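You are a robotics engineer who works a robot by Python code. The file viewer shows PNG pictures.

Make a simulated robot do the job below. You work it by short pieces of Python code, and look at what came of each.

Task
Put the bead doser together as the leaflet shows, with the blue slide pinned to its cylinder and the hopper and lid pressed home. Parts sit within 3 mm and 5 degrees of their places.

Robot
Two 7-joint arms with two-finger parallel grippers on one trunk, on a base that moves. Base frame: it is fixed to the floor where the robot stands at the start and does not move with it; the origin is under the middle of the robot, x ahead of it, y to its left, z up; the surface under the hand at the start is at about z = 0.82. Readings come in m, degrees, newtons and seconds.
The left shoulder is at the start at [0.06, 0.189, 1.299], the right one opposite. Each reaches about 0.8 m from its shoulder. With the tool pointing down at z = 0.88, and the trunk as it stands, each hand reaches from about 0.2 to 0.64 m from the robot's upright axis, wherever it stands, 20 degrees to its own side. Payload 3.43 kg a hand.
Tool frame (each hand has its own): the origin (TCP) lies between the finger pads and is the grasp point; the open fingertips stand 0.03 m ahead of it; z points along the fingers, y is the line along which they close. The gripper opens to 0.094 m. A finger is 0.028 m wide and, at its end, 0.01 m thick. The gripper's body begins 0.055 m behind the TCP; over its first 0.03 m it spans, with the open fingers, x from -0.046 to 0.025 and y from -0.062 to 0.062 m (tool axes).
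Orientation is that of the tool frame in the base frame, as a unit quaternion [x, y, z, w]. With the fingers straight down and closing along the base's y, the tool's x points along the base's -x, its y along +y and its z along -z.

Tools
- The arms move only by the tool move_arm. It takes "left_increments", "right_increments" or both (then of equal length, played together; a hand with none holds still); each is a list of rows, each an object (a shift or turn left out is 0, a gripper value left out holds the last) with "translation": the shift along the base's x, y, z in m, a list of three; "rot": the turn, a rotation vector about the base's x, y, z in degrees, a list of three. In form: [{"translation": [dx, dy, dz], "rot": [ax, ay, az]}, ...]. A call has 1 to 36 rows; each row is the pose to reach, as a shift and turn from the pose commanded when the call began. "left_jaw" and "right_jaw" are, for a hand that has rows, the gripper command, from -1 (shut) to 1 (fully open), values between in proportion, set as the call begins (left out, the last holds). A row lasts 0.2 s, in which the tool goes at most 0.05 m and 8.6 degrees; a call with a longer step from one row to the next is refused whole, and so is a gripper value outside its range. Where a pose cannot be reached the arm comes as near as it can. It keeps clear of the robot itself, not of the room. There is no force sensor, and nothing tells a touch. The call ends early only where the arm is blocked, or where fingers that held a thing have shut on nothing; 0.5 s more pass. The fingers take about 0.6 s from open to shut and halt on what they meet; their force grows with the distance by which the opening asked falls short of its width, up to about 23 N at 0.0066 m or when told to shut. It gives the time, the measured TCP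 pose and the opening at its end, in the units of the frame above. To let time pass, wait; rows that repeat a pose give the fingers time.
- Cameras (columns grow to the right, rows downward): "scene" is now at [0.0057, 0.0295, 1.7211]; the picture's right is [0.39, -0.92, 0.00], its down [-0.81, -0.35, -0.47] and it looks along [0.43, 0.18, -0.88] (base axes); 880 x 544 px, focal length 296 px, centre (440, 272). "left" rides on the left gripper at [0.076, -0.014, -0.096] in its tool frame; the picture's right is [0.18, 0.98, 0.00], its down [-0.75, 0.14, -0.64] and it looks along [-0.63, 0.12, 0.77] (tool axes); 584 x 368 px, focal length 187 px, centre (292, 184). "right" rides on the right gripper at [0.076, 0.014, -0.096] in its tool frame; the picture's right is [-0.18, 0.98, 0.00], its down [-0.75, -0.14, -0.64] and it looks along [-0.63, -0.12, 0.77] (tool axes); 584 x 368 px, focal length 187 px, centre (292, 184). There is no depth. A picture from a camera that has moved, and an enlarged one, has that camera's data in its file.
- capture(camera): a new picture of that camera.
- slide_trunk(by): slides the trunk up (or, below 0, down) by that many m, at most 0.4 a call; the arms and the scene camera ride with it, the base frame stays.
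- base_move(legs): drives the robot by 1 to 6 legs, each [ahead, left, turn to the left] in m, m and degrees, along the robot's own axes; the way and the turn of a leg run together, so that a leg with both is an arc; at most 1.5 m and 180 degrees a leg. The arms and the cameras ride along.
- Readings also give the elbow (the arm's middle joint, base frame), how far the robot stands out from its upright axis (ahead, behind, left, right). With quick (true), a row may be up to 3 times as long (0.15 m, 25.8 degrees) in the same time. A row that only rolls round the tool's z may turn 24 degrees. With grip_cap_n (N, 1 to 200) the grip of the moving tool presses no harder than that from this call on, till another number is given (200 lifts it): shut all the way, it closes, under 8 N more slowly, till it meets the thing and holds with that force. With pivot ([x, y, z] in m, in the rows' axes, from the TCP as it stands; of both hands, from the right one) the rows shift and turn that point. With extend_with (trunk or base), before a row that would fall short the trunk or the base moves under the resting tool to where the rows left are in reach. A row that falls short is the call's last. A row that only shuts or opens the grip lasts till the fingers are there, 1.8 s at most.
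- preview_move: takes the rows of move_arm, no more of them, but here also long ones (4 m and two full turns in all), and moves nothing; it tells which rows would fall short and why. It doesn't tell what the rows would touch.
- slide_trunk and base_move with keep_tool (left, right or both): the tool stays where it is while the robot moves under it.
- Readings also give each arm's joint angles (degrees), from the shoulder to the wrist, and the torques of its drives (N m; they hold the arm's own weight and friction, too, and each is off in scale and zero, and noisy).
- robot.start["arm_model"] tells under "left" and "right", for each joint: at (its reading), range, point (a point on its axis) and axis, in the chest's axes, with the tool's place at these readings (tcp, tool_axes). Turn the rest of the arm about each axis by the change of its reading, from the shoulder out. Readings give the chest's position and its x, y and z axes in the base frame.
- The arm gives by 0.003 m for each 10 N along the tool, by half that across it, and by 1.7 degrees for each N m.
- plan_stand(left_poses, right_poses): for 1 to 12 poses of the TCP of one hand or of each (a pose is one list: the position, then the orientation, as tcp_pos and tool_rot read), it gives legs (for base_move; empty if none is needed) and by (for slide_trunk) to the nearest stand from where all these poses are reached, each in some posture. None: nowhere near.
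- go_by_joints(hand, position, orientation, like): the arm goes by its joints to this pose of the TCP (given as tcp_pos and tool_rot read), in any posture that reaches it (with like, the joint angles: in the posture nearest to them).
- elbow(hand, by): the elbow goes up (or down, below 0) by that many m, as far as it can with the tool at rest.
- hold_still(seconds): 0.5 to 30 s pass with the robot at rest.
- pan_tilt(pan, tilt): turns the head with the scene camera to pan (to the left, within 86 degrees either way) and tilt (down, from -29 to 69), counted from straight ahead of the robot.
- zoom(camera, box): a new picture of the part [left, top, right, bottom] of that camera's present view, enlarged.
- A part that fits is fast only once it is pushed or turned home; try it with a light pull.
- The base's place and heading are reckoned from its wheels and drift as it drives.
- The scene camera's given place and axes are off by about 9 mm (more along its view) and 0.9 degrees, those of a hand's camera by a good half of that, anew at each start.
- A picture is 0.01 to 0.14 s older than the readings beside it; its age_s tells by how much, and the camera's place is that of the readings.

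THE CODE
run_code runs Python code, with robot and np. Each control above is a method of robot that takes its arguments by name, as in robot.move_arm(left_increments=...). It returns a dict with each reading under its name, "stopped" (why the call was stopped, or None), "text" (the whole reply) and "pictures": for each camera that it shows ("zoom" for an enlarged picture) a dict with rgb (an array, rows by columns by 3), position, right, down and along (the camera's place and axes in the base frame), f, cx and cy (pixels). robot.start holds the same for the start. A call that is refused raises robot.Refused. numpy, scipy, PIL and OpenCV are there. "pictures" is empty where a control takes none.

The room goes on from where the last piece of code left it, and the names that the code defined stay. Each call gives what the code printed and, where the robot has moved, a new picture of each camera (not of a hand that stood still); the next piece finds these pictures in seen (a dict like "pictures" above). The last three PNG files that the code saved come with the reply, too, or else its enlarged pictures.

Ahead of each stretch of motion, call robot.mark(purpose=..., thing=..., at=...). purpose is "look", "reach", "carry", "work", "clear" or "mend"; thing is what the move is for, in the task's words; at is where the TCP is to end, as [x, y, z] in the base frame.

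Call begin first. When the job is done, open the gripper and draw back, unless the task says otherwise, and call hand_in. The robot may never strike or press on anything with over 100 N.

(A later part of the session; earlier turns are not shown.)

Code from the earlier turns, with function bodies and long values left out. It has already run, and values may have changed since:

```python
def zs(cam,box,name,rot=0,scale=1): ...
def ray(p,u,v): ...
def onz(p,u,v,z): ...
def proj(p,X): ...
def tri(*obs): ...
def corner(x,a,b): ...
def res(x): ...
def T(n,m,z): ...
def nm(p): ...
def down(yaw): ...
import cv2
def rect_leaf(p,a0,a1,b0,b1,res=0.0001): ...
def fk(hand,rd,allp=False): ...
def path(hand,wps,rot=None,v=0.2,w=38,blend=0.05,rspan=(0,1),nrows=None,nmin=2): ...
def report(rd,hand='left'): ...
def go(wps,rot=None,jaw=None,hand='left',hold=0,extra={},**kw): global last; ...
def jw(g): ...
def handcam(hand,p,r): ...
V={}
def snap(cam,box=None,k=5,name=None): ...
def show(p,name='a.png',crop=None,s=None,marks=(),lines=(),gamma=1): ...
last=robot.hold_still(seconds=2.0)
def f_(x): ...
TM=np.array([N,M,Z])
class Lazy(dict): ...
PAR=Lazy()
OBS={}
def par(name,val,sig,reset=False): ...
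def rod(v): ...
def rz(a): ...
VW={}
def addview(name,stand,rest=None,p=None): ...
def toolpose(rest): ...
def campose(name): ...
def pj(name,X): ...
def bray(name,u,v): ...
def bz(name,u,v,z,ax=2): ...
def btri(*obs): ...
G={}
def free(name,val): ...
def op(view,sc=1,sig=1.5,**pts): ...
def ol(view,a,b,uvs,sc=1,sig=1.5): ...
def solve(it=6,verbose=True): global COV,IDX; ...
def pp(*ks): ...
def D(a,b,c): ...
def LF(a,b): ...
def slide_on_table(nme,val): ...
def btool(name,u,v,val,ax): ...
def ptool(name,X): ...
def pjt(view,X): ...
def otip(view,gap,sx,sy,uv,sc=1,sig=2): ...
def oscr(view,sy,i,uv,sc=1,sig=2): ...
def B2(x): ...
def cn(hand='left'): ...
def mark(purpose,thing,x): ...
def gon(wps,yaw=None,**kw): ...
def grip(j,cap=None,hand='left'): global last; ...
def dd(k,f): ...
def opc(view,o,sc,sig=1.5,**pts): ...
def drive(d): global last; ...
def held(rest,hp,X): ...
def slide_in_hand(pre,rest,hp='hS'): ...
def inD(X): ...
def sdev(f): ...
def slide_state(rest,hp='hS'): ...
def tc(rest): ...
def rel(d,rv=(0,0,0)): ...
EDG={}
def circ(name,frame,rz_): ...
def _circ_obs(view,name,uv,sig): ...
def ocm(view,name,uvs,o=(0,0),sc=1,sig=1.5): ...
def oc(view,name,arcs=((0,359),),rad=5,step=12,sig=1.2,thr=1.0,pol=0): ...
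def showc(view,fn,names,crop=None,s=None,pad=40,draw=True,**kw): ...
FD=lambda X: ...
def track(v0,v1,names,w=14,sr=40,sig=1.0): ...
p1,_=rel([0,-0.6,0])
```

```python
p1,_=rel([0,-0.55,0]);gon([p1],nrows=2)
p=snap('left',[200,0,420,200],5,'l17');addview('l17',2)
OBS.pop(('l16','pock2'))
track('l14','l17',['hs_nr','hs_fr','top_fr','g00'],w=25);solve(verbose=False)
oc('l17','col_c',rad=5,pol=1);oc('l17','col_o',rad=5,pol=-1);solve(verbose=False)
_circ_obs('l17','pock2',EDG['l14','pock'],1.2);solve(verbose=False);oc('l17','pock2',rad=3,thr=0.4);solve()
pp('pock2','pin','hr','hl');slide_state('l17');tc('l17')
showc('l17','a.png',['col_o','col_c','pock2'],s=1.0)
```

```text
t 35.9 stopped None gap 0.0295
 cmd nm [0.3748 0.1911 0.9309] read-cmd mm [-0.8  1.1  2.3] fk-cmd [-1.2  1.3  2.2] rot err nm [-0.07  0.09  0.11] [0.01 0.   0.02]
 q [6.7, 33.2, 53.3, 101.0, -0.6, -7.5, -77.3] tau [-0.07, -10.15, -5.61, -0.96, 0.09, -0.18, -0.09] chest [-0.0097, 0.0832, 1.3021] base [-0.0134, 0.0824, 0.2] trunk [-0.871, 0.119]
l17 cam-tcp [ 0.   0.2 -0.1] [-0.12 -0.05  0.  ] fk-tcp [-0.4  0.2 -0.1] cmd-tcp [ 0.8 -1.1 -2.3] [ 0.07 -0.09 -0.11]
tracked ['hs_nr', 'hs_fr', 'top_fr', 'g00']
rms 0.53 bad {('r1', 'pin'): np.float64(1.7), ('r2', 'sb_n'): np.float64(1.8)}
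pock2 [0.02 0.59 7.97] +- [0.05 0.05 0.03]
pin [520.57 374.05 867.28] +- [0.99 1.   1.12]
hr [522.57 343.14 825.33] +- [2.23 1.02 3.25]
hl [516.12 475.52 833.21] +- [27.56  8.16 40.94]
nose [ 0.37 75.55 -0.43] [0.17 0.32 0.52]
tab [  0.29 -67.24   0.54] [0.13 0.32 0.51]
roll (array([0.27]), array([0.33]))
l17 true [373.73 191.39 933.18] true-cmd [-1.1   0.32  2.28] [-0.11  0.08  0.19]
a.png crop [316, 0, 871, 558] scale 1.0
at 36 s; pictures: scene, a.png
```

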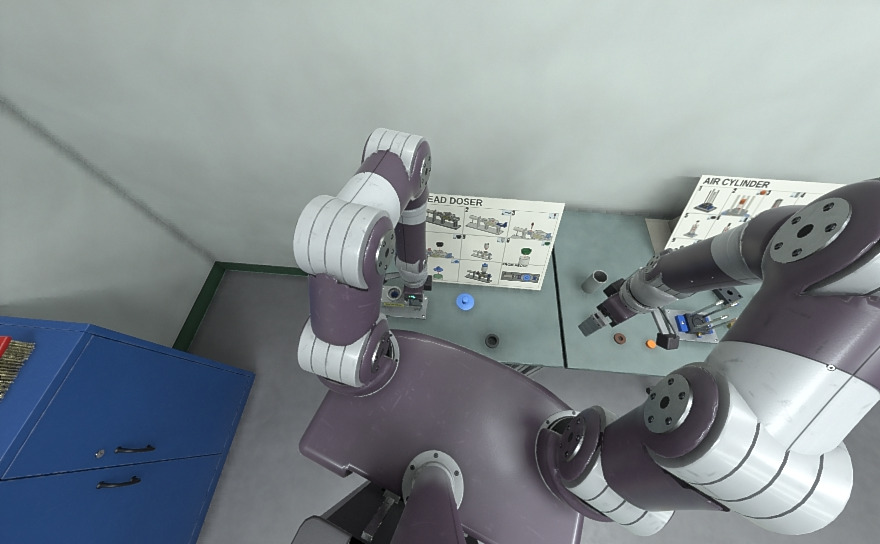

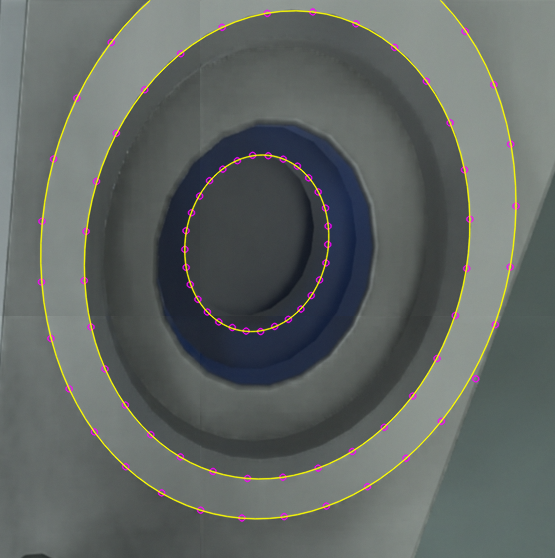

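```python
def upright(nme): return lambda X:X+[PAR[nme][0],PAR[nme][1],PAR[nme][2] if len(PAR[nme])>2 else PAR['tz'][0]]
par('hop',[518,432,942],20);par('hd',[28.5,26.5,-60],[2,2,10])
def hopper(pre,F):
    circ(pre+'o',F,lambda:(PAR['hd'][0],0));circ(pre+'i',F,lambda:(PAR['hd'][1],0));circ(pre+'s',F,lambda:(PAR['hd'][0],PAR['hd'][2]))
hopper('hop',upright('hop'))
ocm('l0','hopo',[(676,608),(690,570),(743,552),(795,566),(811,595),(790,636),(738,654),(692,638)],sig=2)
ocm('S1','hopo',[(147,158),(165,125),(200,116),(228,130),(236,155)],sig=2)
ocm('r2','hopo',[(587,1148),(620,1167),(680,1156),(729,1117),(700,1101),(640,1113)],sig=2)
ocm('r1','hopo',[(562,910),(600,921),(660,908),(694,882),(660,872),(600,884)],sig=2)
ocm('r2','hops',[(495,1050),(530,1022),(595,1007),(618,1016)],sig=3)
ocm('l0','hops',[(663,526),(680,487),(725,469),(770,482)],sig=3)
par('sv',[645,333],20);par('svd',[29,22.5,20],[2,2,5])
def sieve(pre,F):
    circ(pre+'o',F,lambda:PAR['svd'][[0,2]]);circ(pre+'i',F,lambda:PAR['svd'][[1,2]])
sieve('sv',upright('sv'))
ocm('l0','svo',[(491,690),(510,721),(543,728),(580,715),(592,690),(541,655)],sig=2)
ocm('S1','svo',[(372,91),(385,65),(413,57),(440,68),(450,90),(410,122)],sig=2)
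solve();pp('hop','hd','sv','svd','pin')
showc('l0','a.png',['hopo','hopi','hops','svo','svi'],s=3)
showc('r2','b.png',['hopo','hopi','hops'],crop=[330,880,760,1190],s=3)
```

```text
rms 0.54 bad {('r1', 'pin'): np.float64(1.9), ('r2', 'sb_n'): np.float64(1.9)}
hop [520.99 431.99 936.77] +- [0.92 0.88 0.94]
hd [ 29.02  26.5  -61.47] +- [0.24 2.   0.89]
sv [653.66 328.49] +- [2.24 1.02]
svd [29.72 22.5  23.3 ] +- [0.46 2.   2.29]
pin [520.53 373.98 867.28] +- [0.98 0.99 1.12]
a.png crop [450, 428, 851, 768] scale 3
b.png crop [330, 880, 760, 1190] scale 3
at 36 s; pictures: a.png, b.png
```

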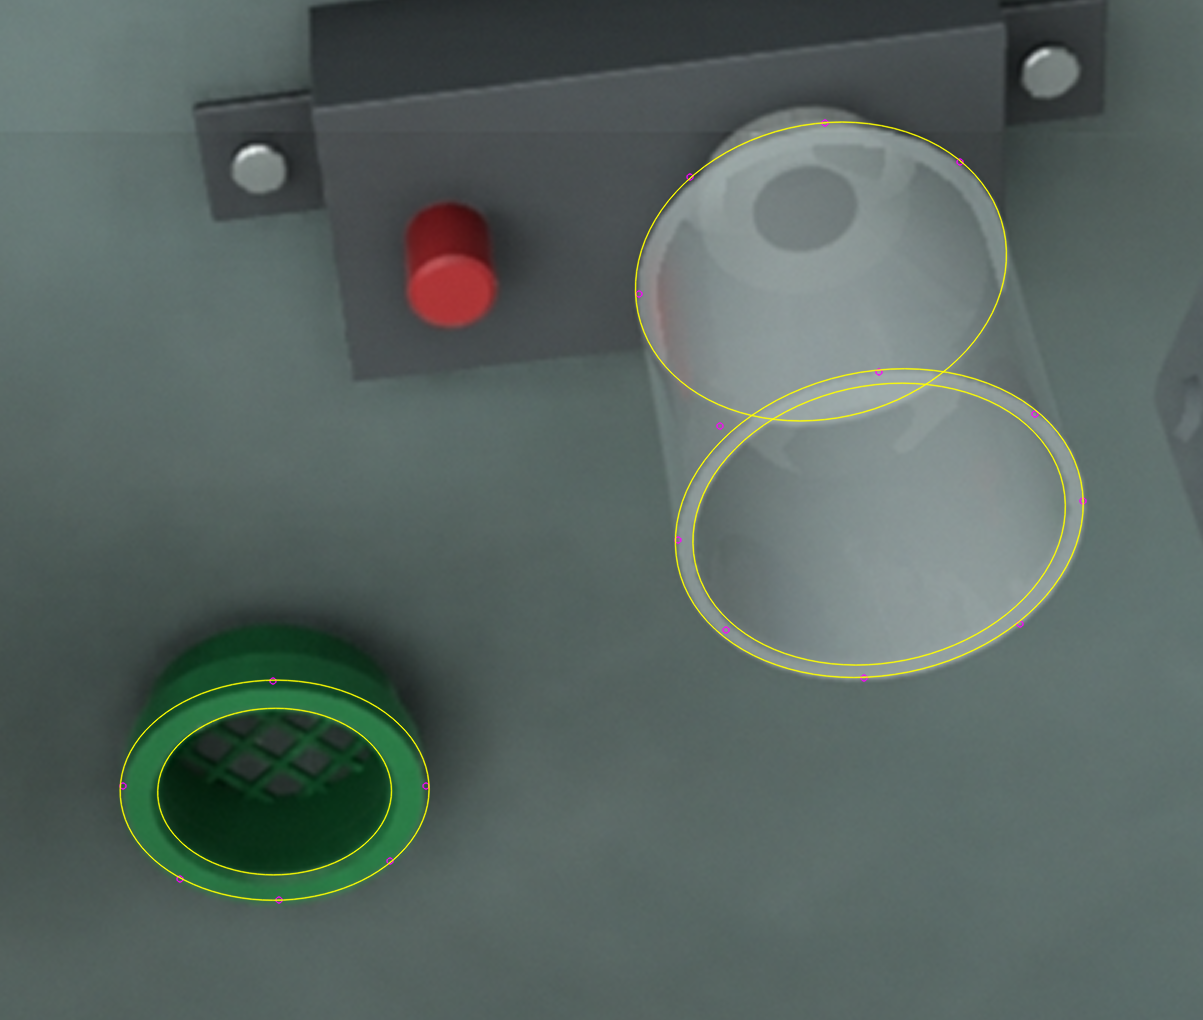

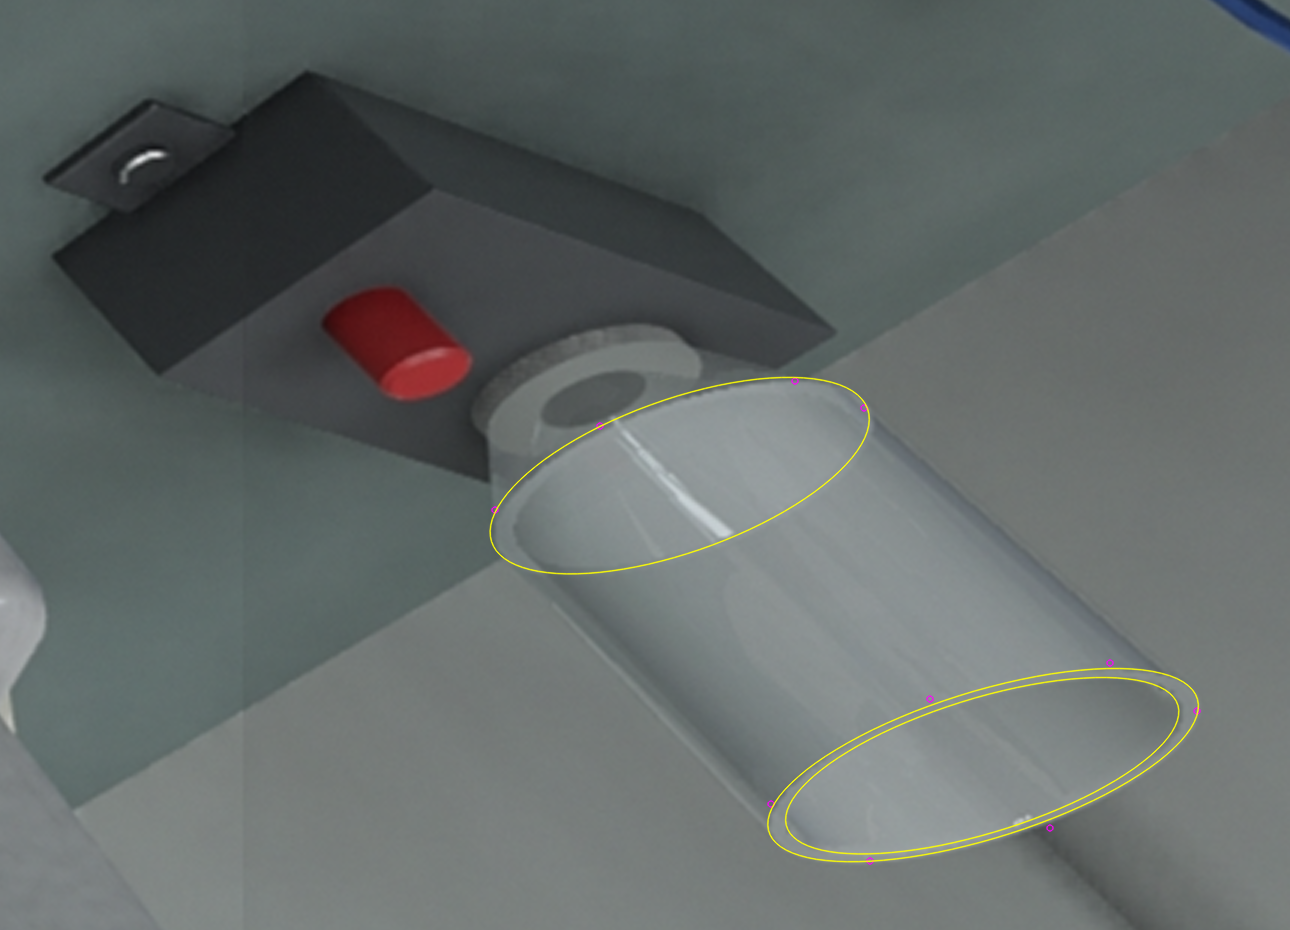

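```python
for v in ('l0','r1','r2'): oc(v,'hopo',rad=2,pol=-1,step=20,sig=2)
mark('clear','blue slide',cn()+[0,0,50])
grip(jw(0.042))
mark('reach','pin',[521,374,882])
c=cn()
gon([c+[0,0,52],[450,290,985],[505,362,943]],0.4,blend=[0.02,0.08])
p=snap('left',[60,0,480,235],5,'l18');addview('l18',2)
show(p,'a.png',[900,0,1700,800],s=1.5,marks=pj('l18',[G[k]() for k in ('pin','hr')]))
show(p,'b.png',[0,300,800,1100],s=1.5,marks=pj('l18',[G[k]() for k in ('clev','hs_nl','hs_fl','hs_nr','hs_fr')]))
```

```text
t 37.5 stopped None gap 0.0422
 cmd nm [0.3748 0.1911 0.9309] read-cmd mm [ 1.5 -0.8  1.5] fk-cmd [-0.2 -0.6  0.9] rot err nm [ 0.03  0.16 -0.05] [0.02 0.04 0.02]
 q [6.3, 33.4, 53.3, 100.7, -0.5, -7.4, -77.0] tau [0.35, -11.08, -5.77, -0.28, -0.03, 0.13, 0.03] chest [-0.0089, 0.0833, 1.302] base [-0.0134, 0.0824, 0.2] trunk [-0.871, 0.119]
t 39.7 stopped None gap 0.0422
 cmd nm [0.505 0.362 0.943] read-cmd mm [ 1.6  1.2 -0.8] fk-cmd [ 0.9  0.3 -0.8] rot err nm [-0.07  0.09  0.1 ] [-0.06  0.11  0.05]
 q [36.0, 48.5, 33.1, 81.8, 0.3, 16.7, -107.6] tau [-0.41, -16.19, -7.35, -2.14, -0.04, -0.05, 0.03] chest [-0.0087, 0.085, 1.302] base [-0.0134, 0.0824, 0.2] trunk [-0.871, 0.119]
l18 cam-tcp [-0.2 -0.6 -0. ] [-0.15  0.02  0.19] fk-tcp [-0.7 -1.   0. ] cmd-tcp [-1.6 -1.2  0.8] [ 0.07 -0.09 -0.1 ]
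a.png crop [900, 0, 1700, 800] scale 1.5
b.png crop [0, 300, 800, 1100] scale 1.5
at 40 s; pictures: scene, left, a.png, b.png
```

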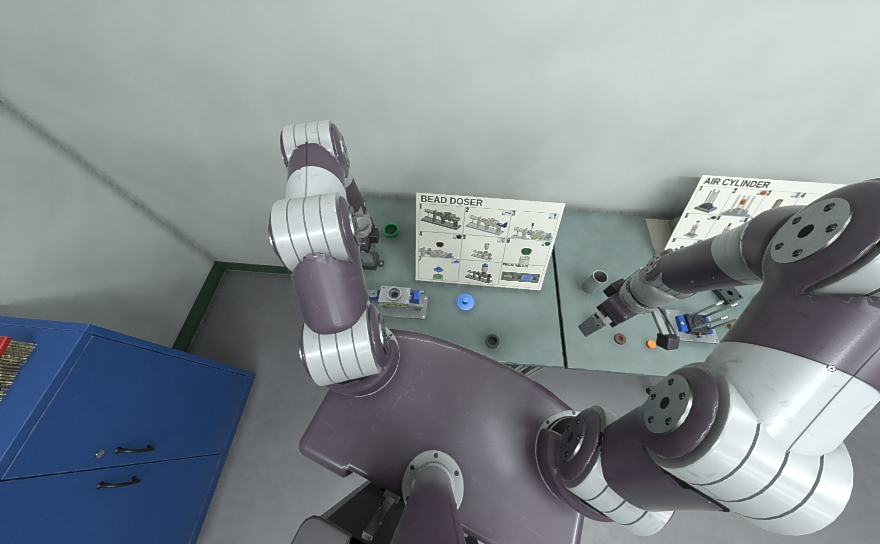

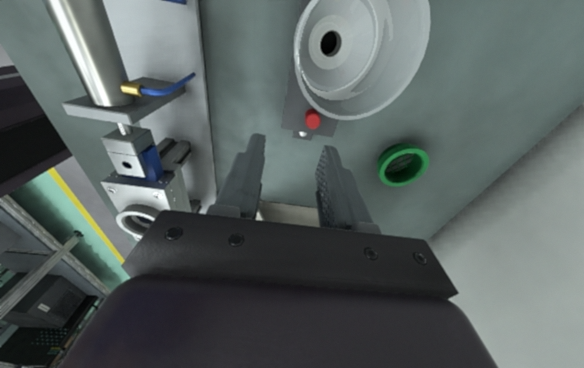

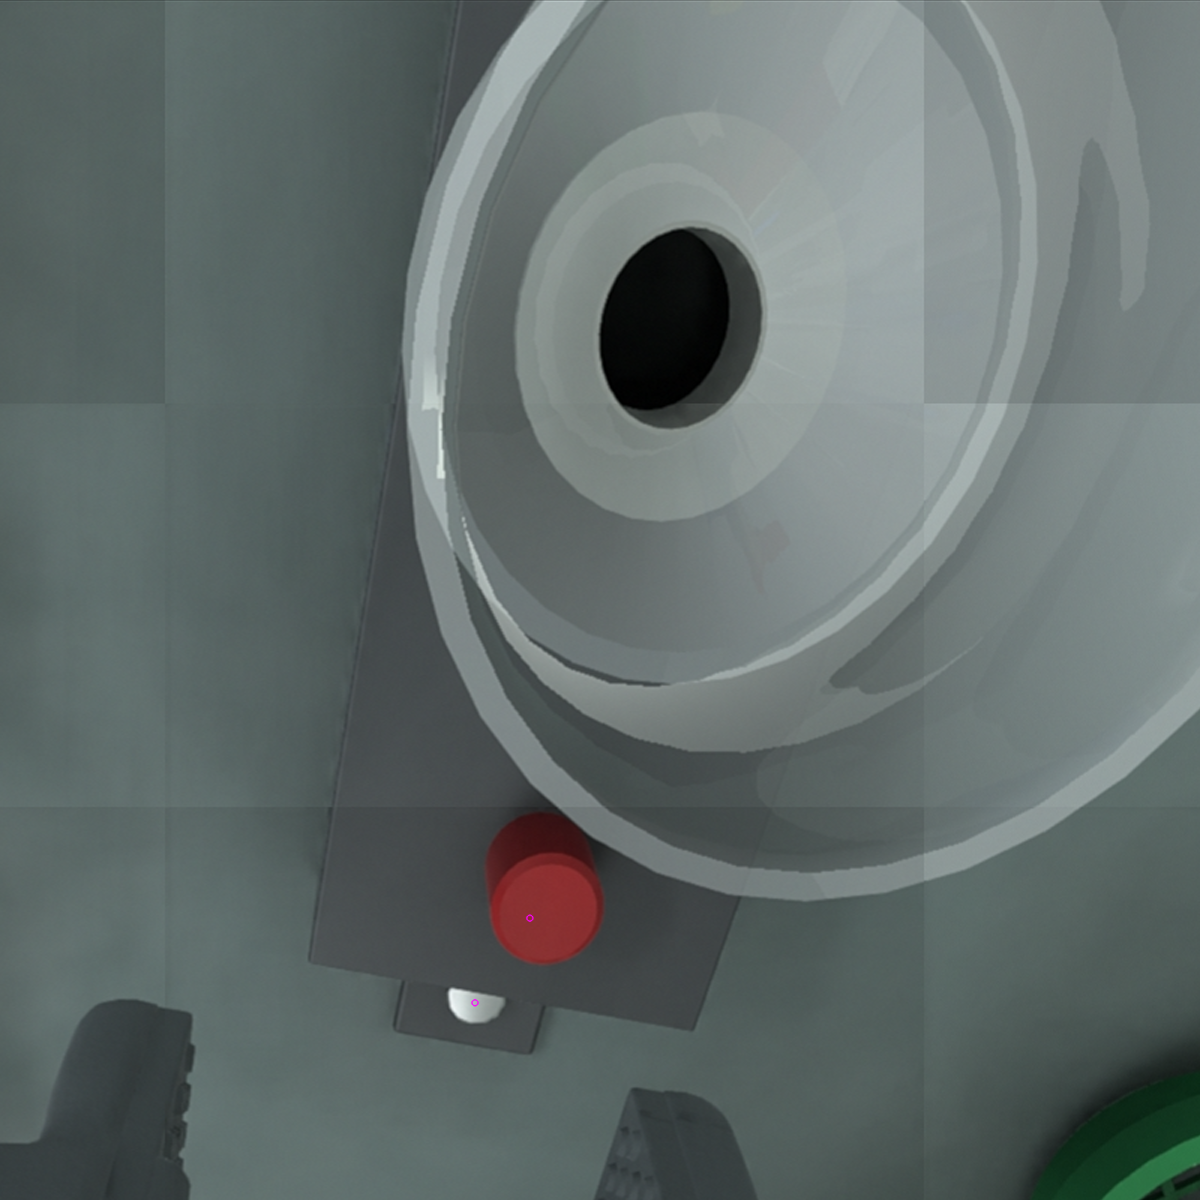

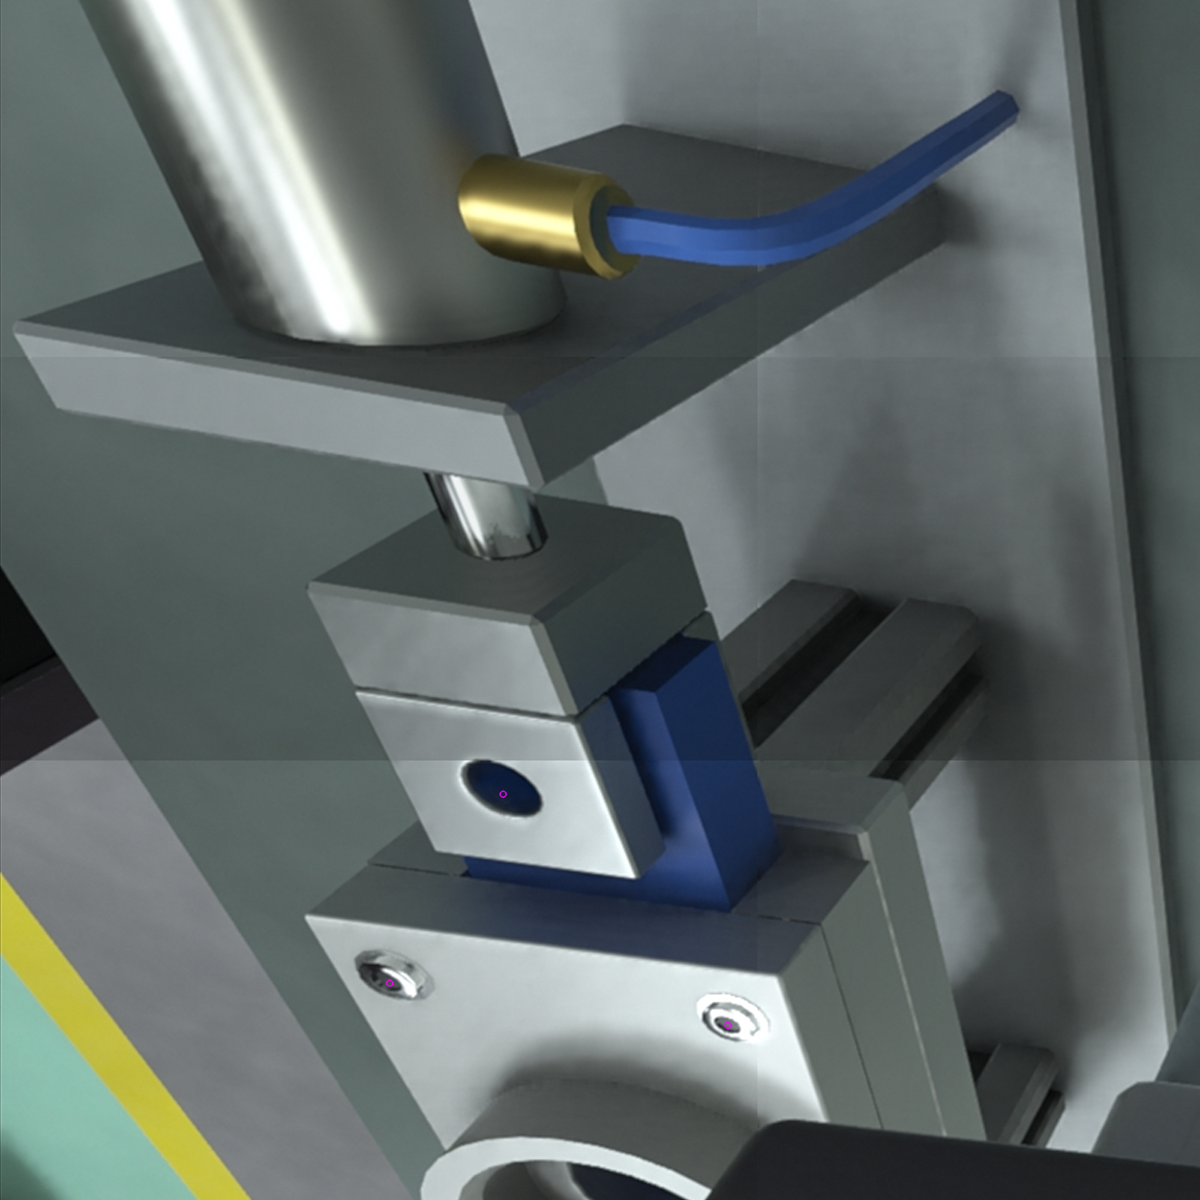

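```python
opc('l18',[0,300],1.5,hs_nl=(383,980),hs_fl=(728,1024),top_nl=(304,916),top_fl=(780,974),clev=(502,788))
free('ho_nr',[498,352,850]);free('ho_fr',[546,352,850])
opc('l18',[900,0],1.5,pin=(547,911),hr=(476,997),ho_nr=(309,963),ho_fr=(695,1031))
opc('l0',[450,428],3,sig=1,pin=(452,291),ho_nr=(314,107),ho_fr=(353,381),hr=(259,169))
opc('r2',[330,880],3,sig=1,pin=(427,374),ho_nr=(434,187),ho_fr=(159,377))
op('S1',ho_nr=(329,258),ho_fr=(344,193))
OBS.pop(('r1','pin'))
ocm('l18','hopo',[(403,350),(435,620),(533,783),(805,901),(1040,832),(1190,715),(430,180),(520,12)],[900,0],1.5,sig=2)
ocm('l18','hopi',[(520,720),(605,810),(800,873),(1025,803),(1170,690)],[900,0],1.5,sig=2)
solve()
for rad in (10,4): oc('l18','svo',((200,380),),rad=rad);solve()
oc('l18','svi',rad=6,pol=1);oc('l0','svo',((-60,80),),rad=3);oc('s0','svo',((-50,100),),rad=3);solve()
pp('pin','ho_nr','ho_fr','hop','hd','sv','svd','clev','tz');tc('l18')
showc('l18','a.png',['svo','svi'],s=2.5,pad=70)
```

```text
rms 0.53 bad {('r2', 'sb_n'): np.float64(1.9)}
rms 0.53 bad {('r2', 'sb_n'): np.float64(1.9)}
rms 0.53 bad {('r2', 'sb_n'): np.float64(1.9)}
rms 0.63 bad {('r2', 'sb_n'): np.float64(1.9), ('l18', 'svi'): np.float64(5.0)}
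pin [521.73 374.67 867.3 ] +- [0.78 0.76 0.91]
ho_nr [494.14 355.56 851.42] +- [0.76 0.75 0.91]
ho_fr [549.87 356.13 851.77] +- [0.8  0.77 0.93]
hop [521.08 432.65 937.09] +- [0.79 0.76 0.87]
hd [ 28.98  26.81 -62.07] +- [0.12 0.17 0.86]
sv [654.29 329.02] +- [0.95 0.81]
svd [29.4  22.48 22.99] +- [0.15 0.1  0.86]
clev [64.83 88.8 ] +- [0.22 0.52]
tz [820.4] +- [0.88]
l18 true [504.83 361.11 941.85] true-cmd [-0.17 -0.89 -1.15] [-0.08  0.04  0.31]
a.png crop [1524, 669, 1914, 1001] scale 2.5
at 40 s; pictures: a.png
```

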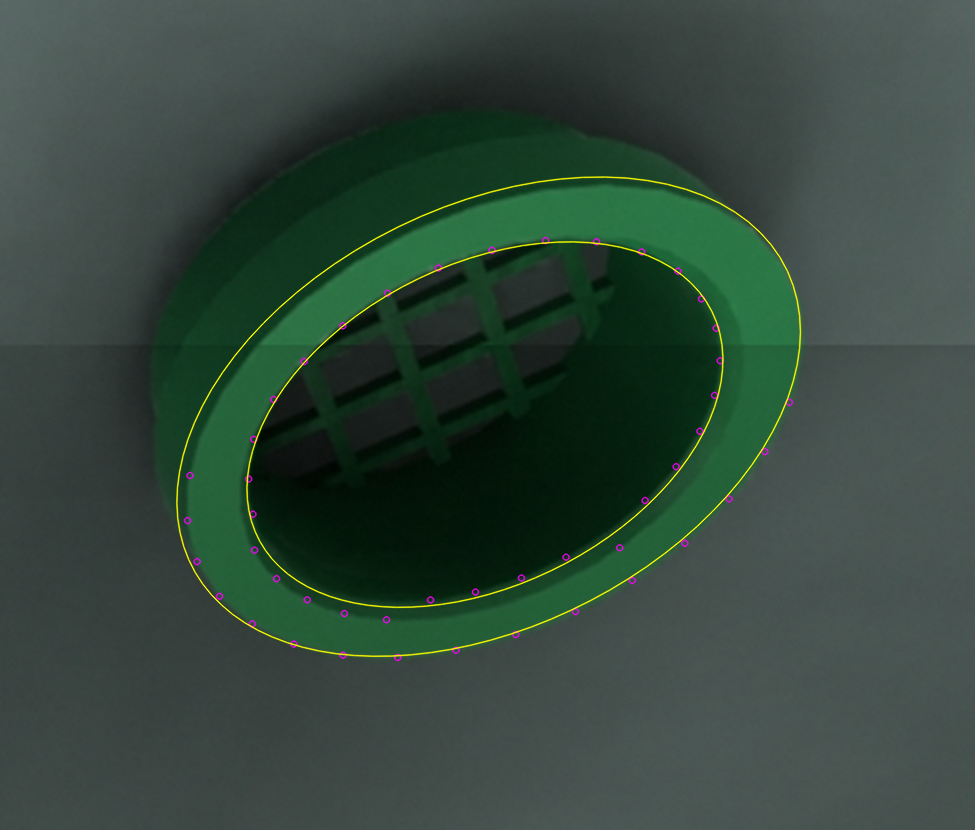

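```python
OBS.pop(('l18','svi'))
for v in ('l18','l0','s0'): _circ_obs(v,'svo',EDG[v,'svo'],4)
solve()
def offs(rest): Rt,pt=toolpose(rest);return pt-TM@VW[rest]['cmd'][0]*1000
off=offs('l18');gp=np.array([PAR['pin'][0],PAR['pin'][1]-1,884.5])
gon([gp+[0,0,25]-off,gp-off],0.3,v=0.09,blend=0.02,jaw=jw(0.032))
p=snap('left',[60,0,480,235],5,'l19');addview('l19',2)
show(p,'a.png',[800,300,1600,1100],s=1.3,marks=pj('l19',[G[k]() for k in ('pin','ho_nr','ho_fr')]))
print(toolpose('l19')[1],gp)
```

```text
rms 0.52 bad {('r2', 'sb_n'): np.float64(1.9)}
t 41.7 stopped None gap 0.0323
 cmd nm [0.5218 0.3746 0.8858] read-cmd mm [ 0.1  0.  -0.6] fk-cmd [-0.3 -0.3  0.8] rot err nm [-0.13  0.19  0.2 ] [-0.05  0.13  0.25]
 q [36.9, 61.0, 30.8, 70.9, 0.2, 17.4, -108.3] tau [-0.18, -16.71, -7.56, -2.39, -0.01, 0.02, -0.01] chest [-0.0085, 0.0853, 1.302] base [-0.0134, 0.0824, 0.2] trunk [-0.871, 0.119]
l19 cam-tcp [ 1.  -1.   1.2] [-0.09 -0.01  0.19] fk-tcp [-0.3 -0.3  1.4] cmd-tcp [-0.1 -0.   0.6] [ 0.13 -0.19 -0.2 ]
a.png crop [800, 300, 1600, 1100] scale 1.3
[521.4227 373.092  885.7805] [521.8088 373.5295 884.5   ]
at 42 s; pictures: scene, left, a.png
```

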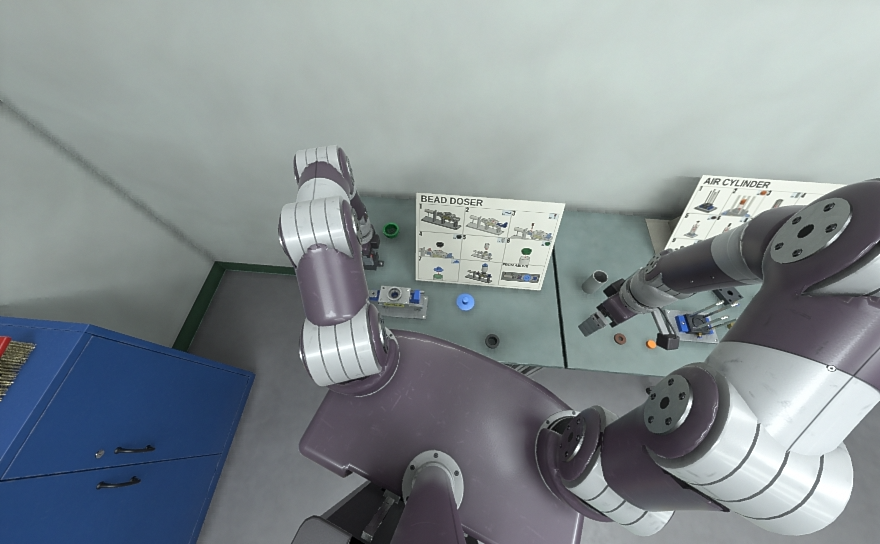

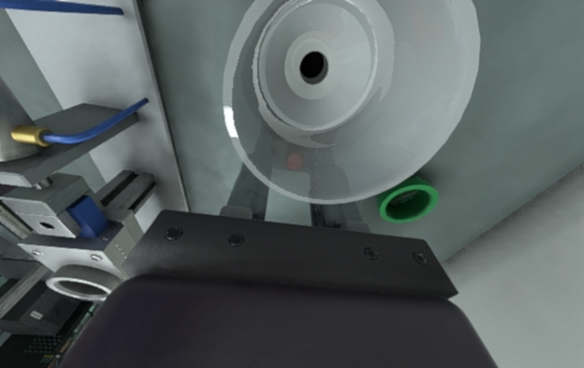

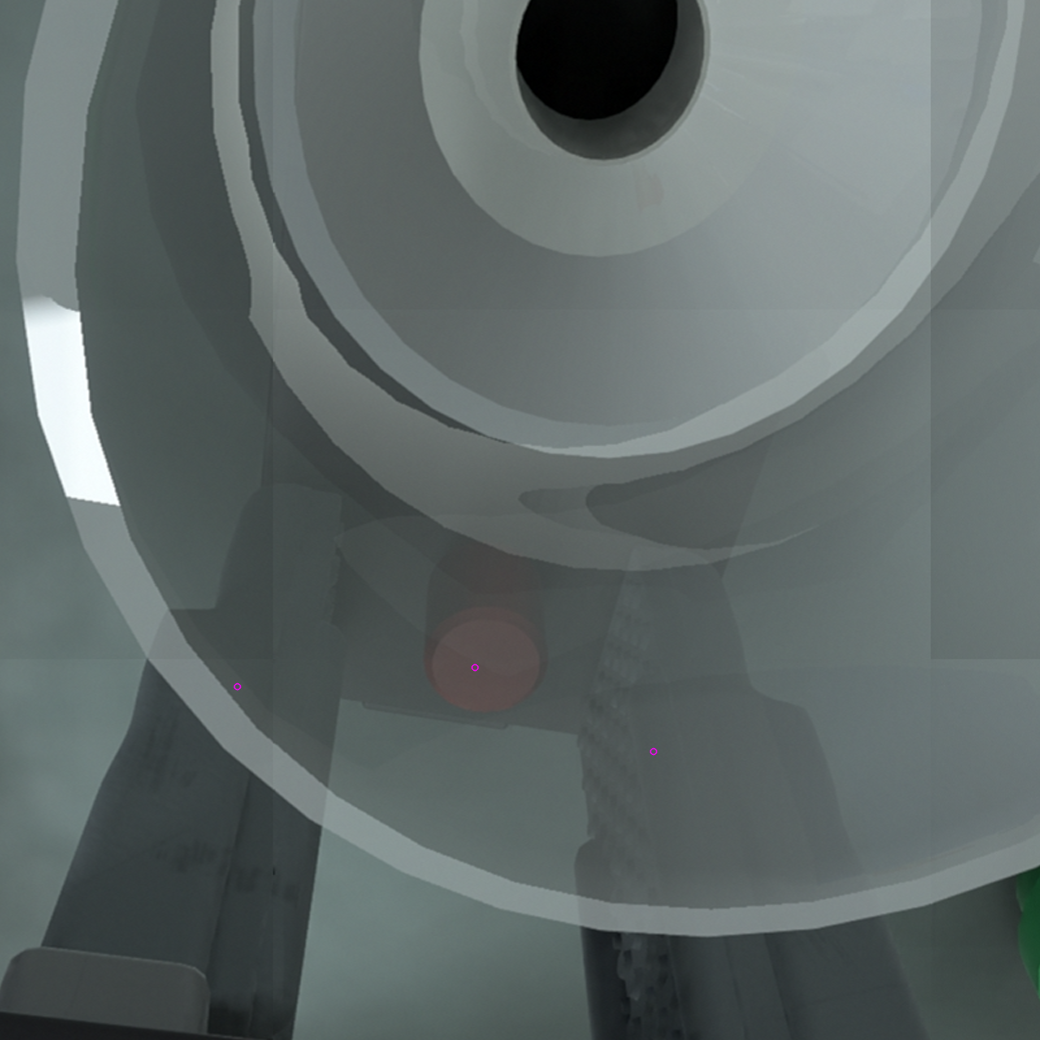

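```python
opc('l19',[800,300],1.3,pin=(485.5,666))
ocm('l19','hopo',[(17,260),(80,538),(224,750),(410,870),(700,937),(950,898)],[800,300],1.3,sig=3)
solve();Rt,pt=toolpose('l19');d=Rt.T@(PAR['pin']-pt);print(d);tc('l19')
gon([cn()+[d[1],0,0]],nrows=1,hold=3,jaw=-1)
p=snap('left',[240,100,340,200],6,'l20');addview('l20',2)
assert 0.009<last['left_finger_gap']<0.016
cl=G['clev']();tgt=cl+[0,-1.3,33.5]
mark('carry','pin',tgt)
c=cn()
gon([c+[0,0,70],[440,345,995],tgt+[0.5,0.8,36]],0.3,blend=[0.035,0.05],v=0.16)
p=snap('left',[220,60,370,220],6,'l21');addview('l21',2)
show(p,'a.png',s=1.3,gamma=0.8,marks=pj('l21',[G[k]() for k in ('clev','hs_nl','hs_fl')]))
p=snap('right',[440,180,540,260],6,'r21');addview('r21',2);show(p,'b.png',s=2.4,gamma=0.8)
p=snap('scene',[340,240,440,330],6,'s21');addview('s21',2);show(p,'c.png',s=2,gamma=0.8)
```

```text
rms 0.53 bad {('r2', 'sb_n'): np.float64(1.9)}
[ 1.7381  1.6727 18.8667]
l19 true [520.36 372.83 886.28] true-cmd [-1.46 -1.73  0.43] [-0.14  0.16  0.44]
t 42.6 stopped None gap 0.0125
 cmd nm [0.5235 0.3746 0.8858] read-cmd mm [-0.4  0.4  0.1] fk-cmd [-0.6  0.2  1.9] rot err nm [-0.11  0.35  0.2 ] [-0.04  0.13  0.25]
 q [36.9, 61.0, 30.6, 70.8, 0.2, 17.7, -108.3] tau [0.13, -16.66, -7.6, -2.5, 0.03, 0.06, -0.05] chest [-0.0085, 0.0853, 1.302] base [-0.0134, 0.0824, 0.2] trunk [-0.871, 0.119]
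l20 cam-tcp [0.7 0.3 1.9] [-0.12 -0.14  0.13] fk-tcp [-0.2 -0.2  1.9] cmd-tcp [ 0.4 -0.4 -0.1] [ 0.11 -0.35 -0.2 ]
t 44.9 stopped None gap 0.0125
 cmd nm [0.3729 0.3241 0.9786] read-cmd mm [-1.4 -0.4 -0.2] fk-cmd [-1.3 -0.9  0.3] rot err nm [-0.2   0.28  0.2 ] [-0.04  0.2   0.17]
 q [36.8, 26.5, 47.2, 109.5, -0.6, -3.0, -107.5] tau [0.01, -10.66, -6.28, -0.8, -0.04, 0.12, 0.03] chest [-0.0091, 0.0848, 1.302] base [-0.0134, 0.0824, 0.2] trunk [-0.871, 0.119]
l21 cam-tcp [ 0.3 -0.6  0.4] [-0.05 -0.12  0.13] fk-tcp [ 0.1 -0.5  0.5] cmd-tcp [1.4 0.4 0.2] [ 0.2  -0.28 -0.2 ]
a.png crop [0, 0, 900, 960] scale 1.3
r21 cam-tcp [-0.3  2.6  0.2] [ 0.15 -0.07 -0.2 ] fk-tcp [-1.2  0.5 -0.6] cmd-tcp [-0.9 -0.2 -0.6] [ 0.1   0.13 -0.07]
b.png crop [0, 0, 600, 480] scale 2.4
c.png crop [0, 0, 600, 540] scale 2
at 45 s; pictures: scene, left, a.png, b.png, c.png
```

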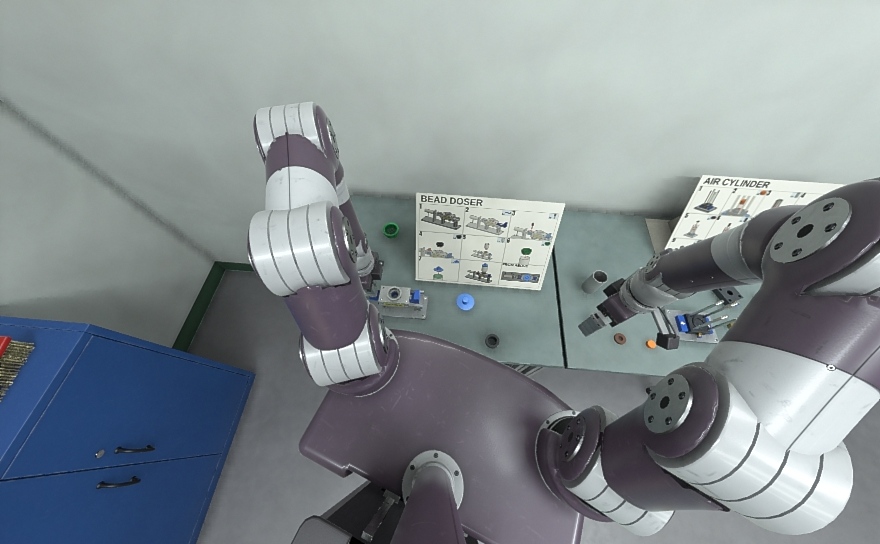

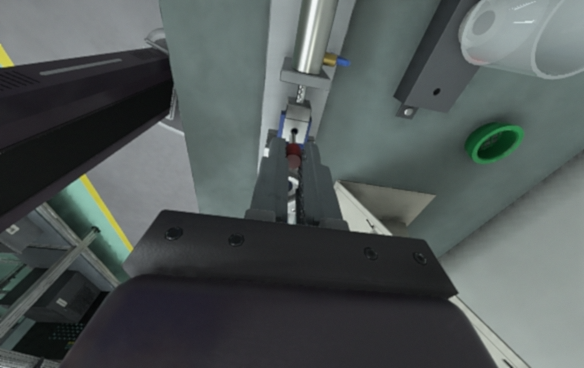

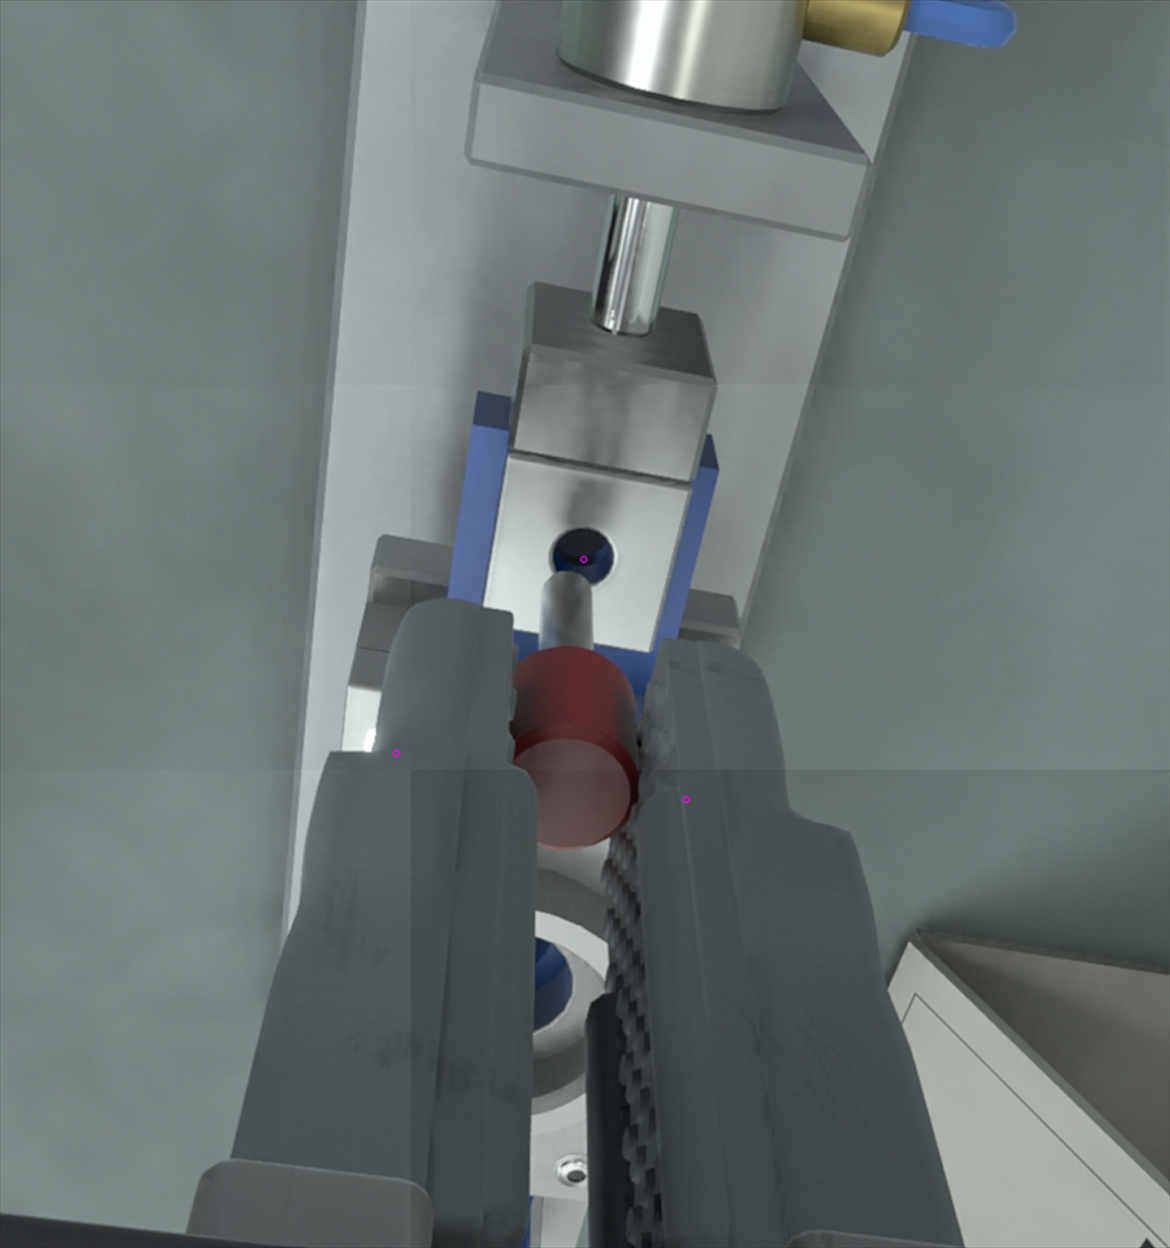

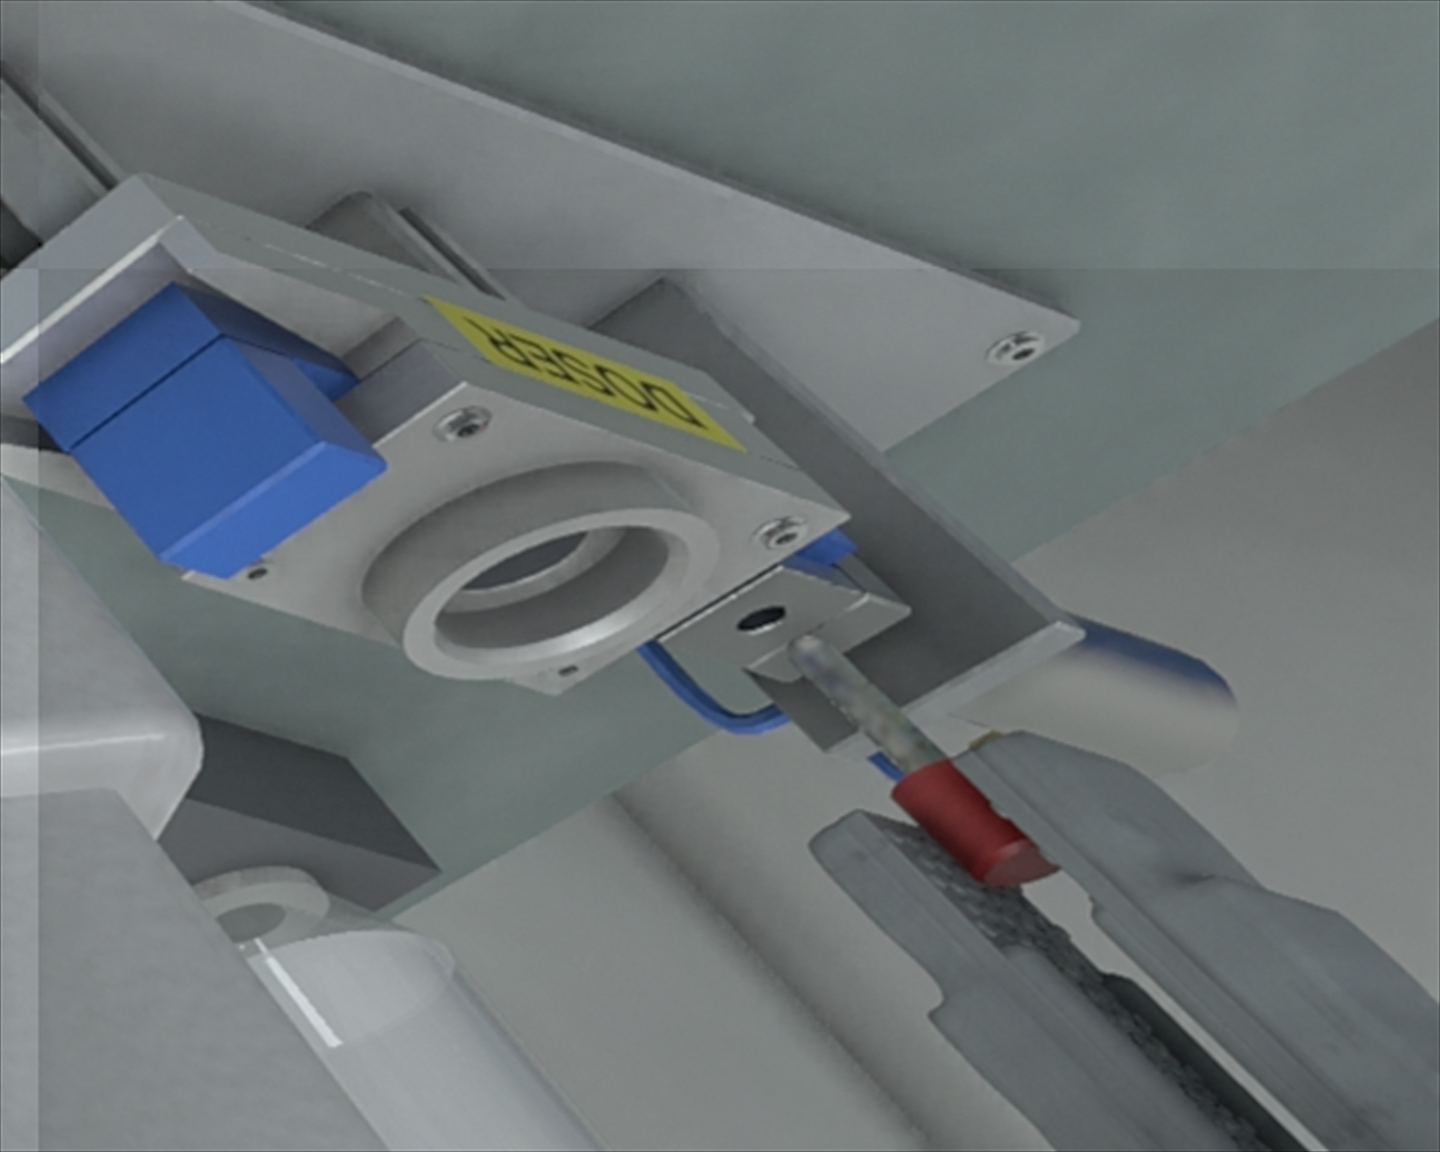

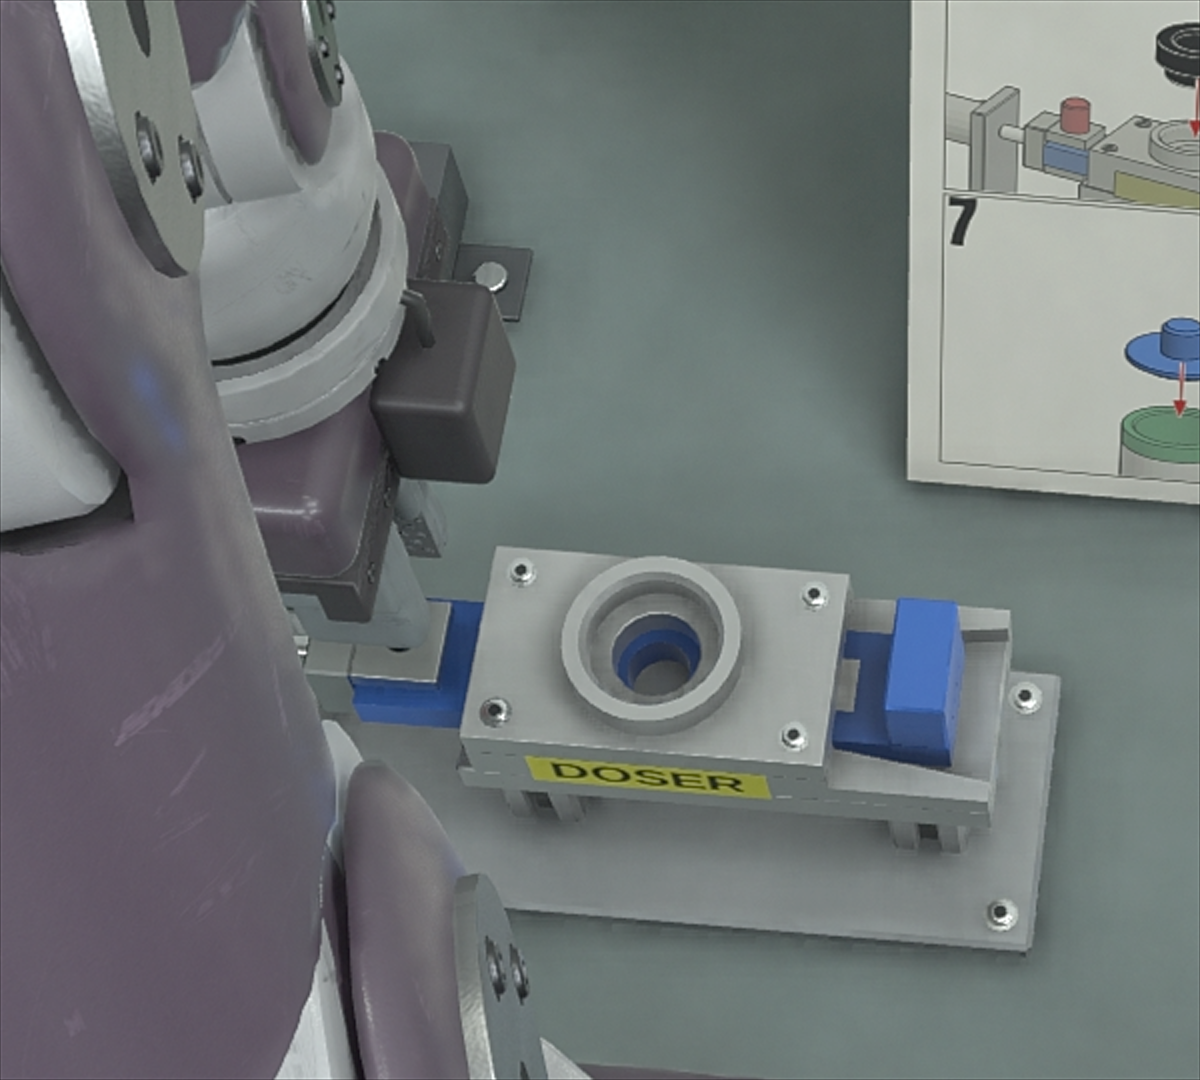

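```python
show(V['l21'],'a.png',[340,330,560,670],4,gamma=0.7)
show(V['r21'],'b.png',[260,220,470,380],6,gamma=0.8)
```

```text
a.png crop [340, 330, 560, 670] scale 4
b.png crop [260, 220, 470, 380] scale 6
at 45 s; pictures: a.png, b.png
```

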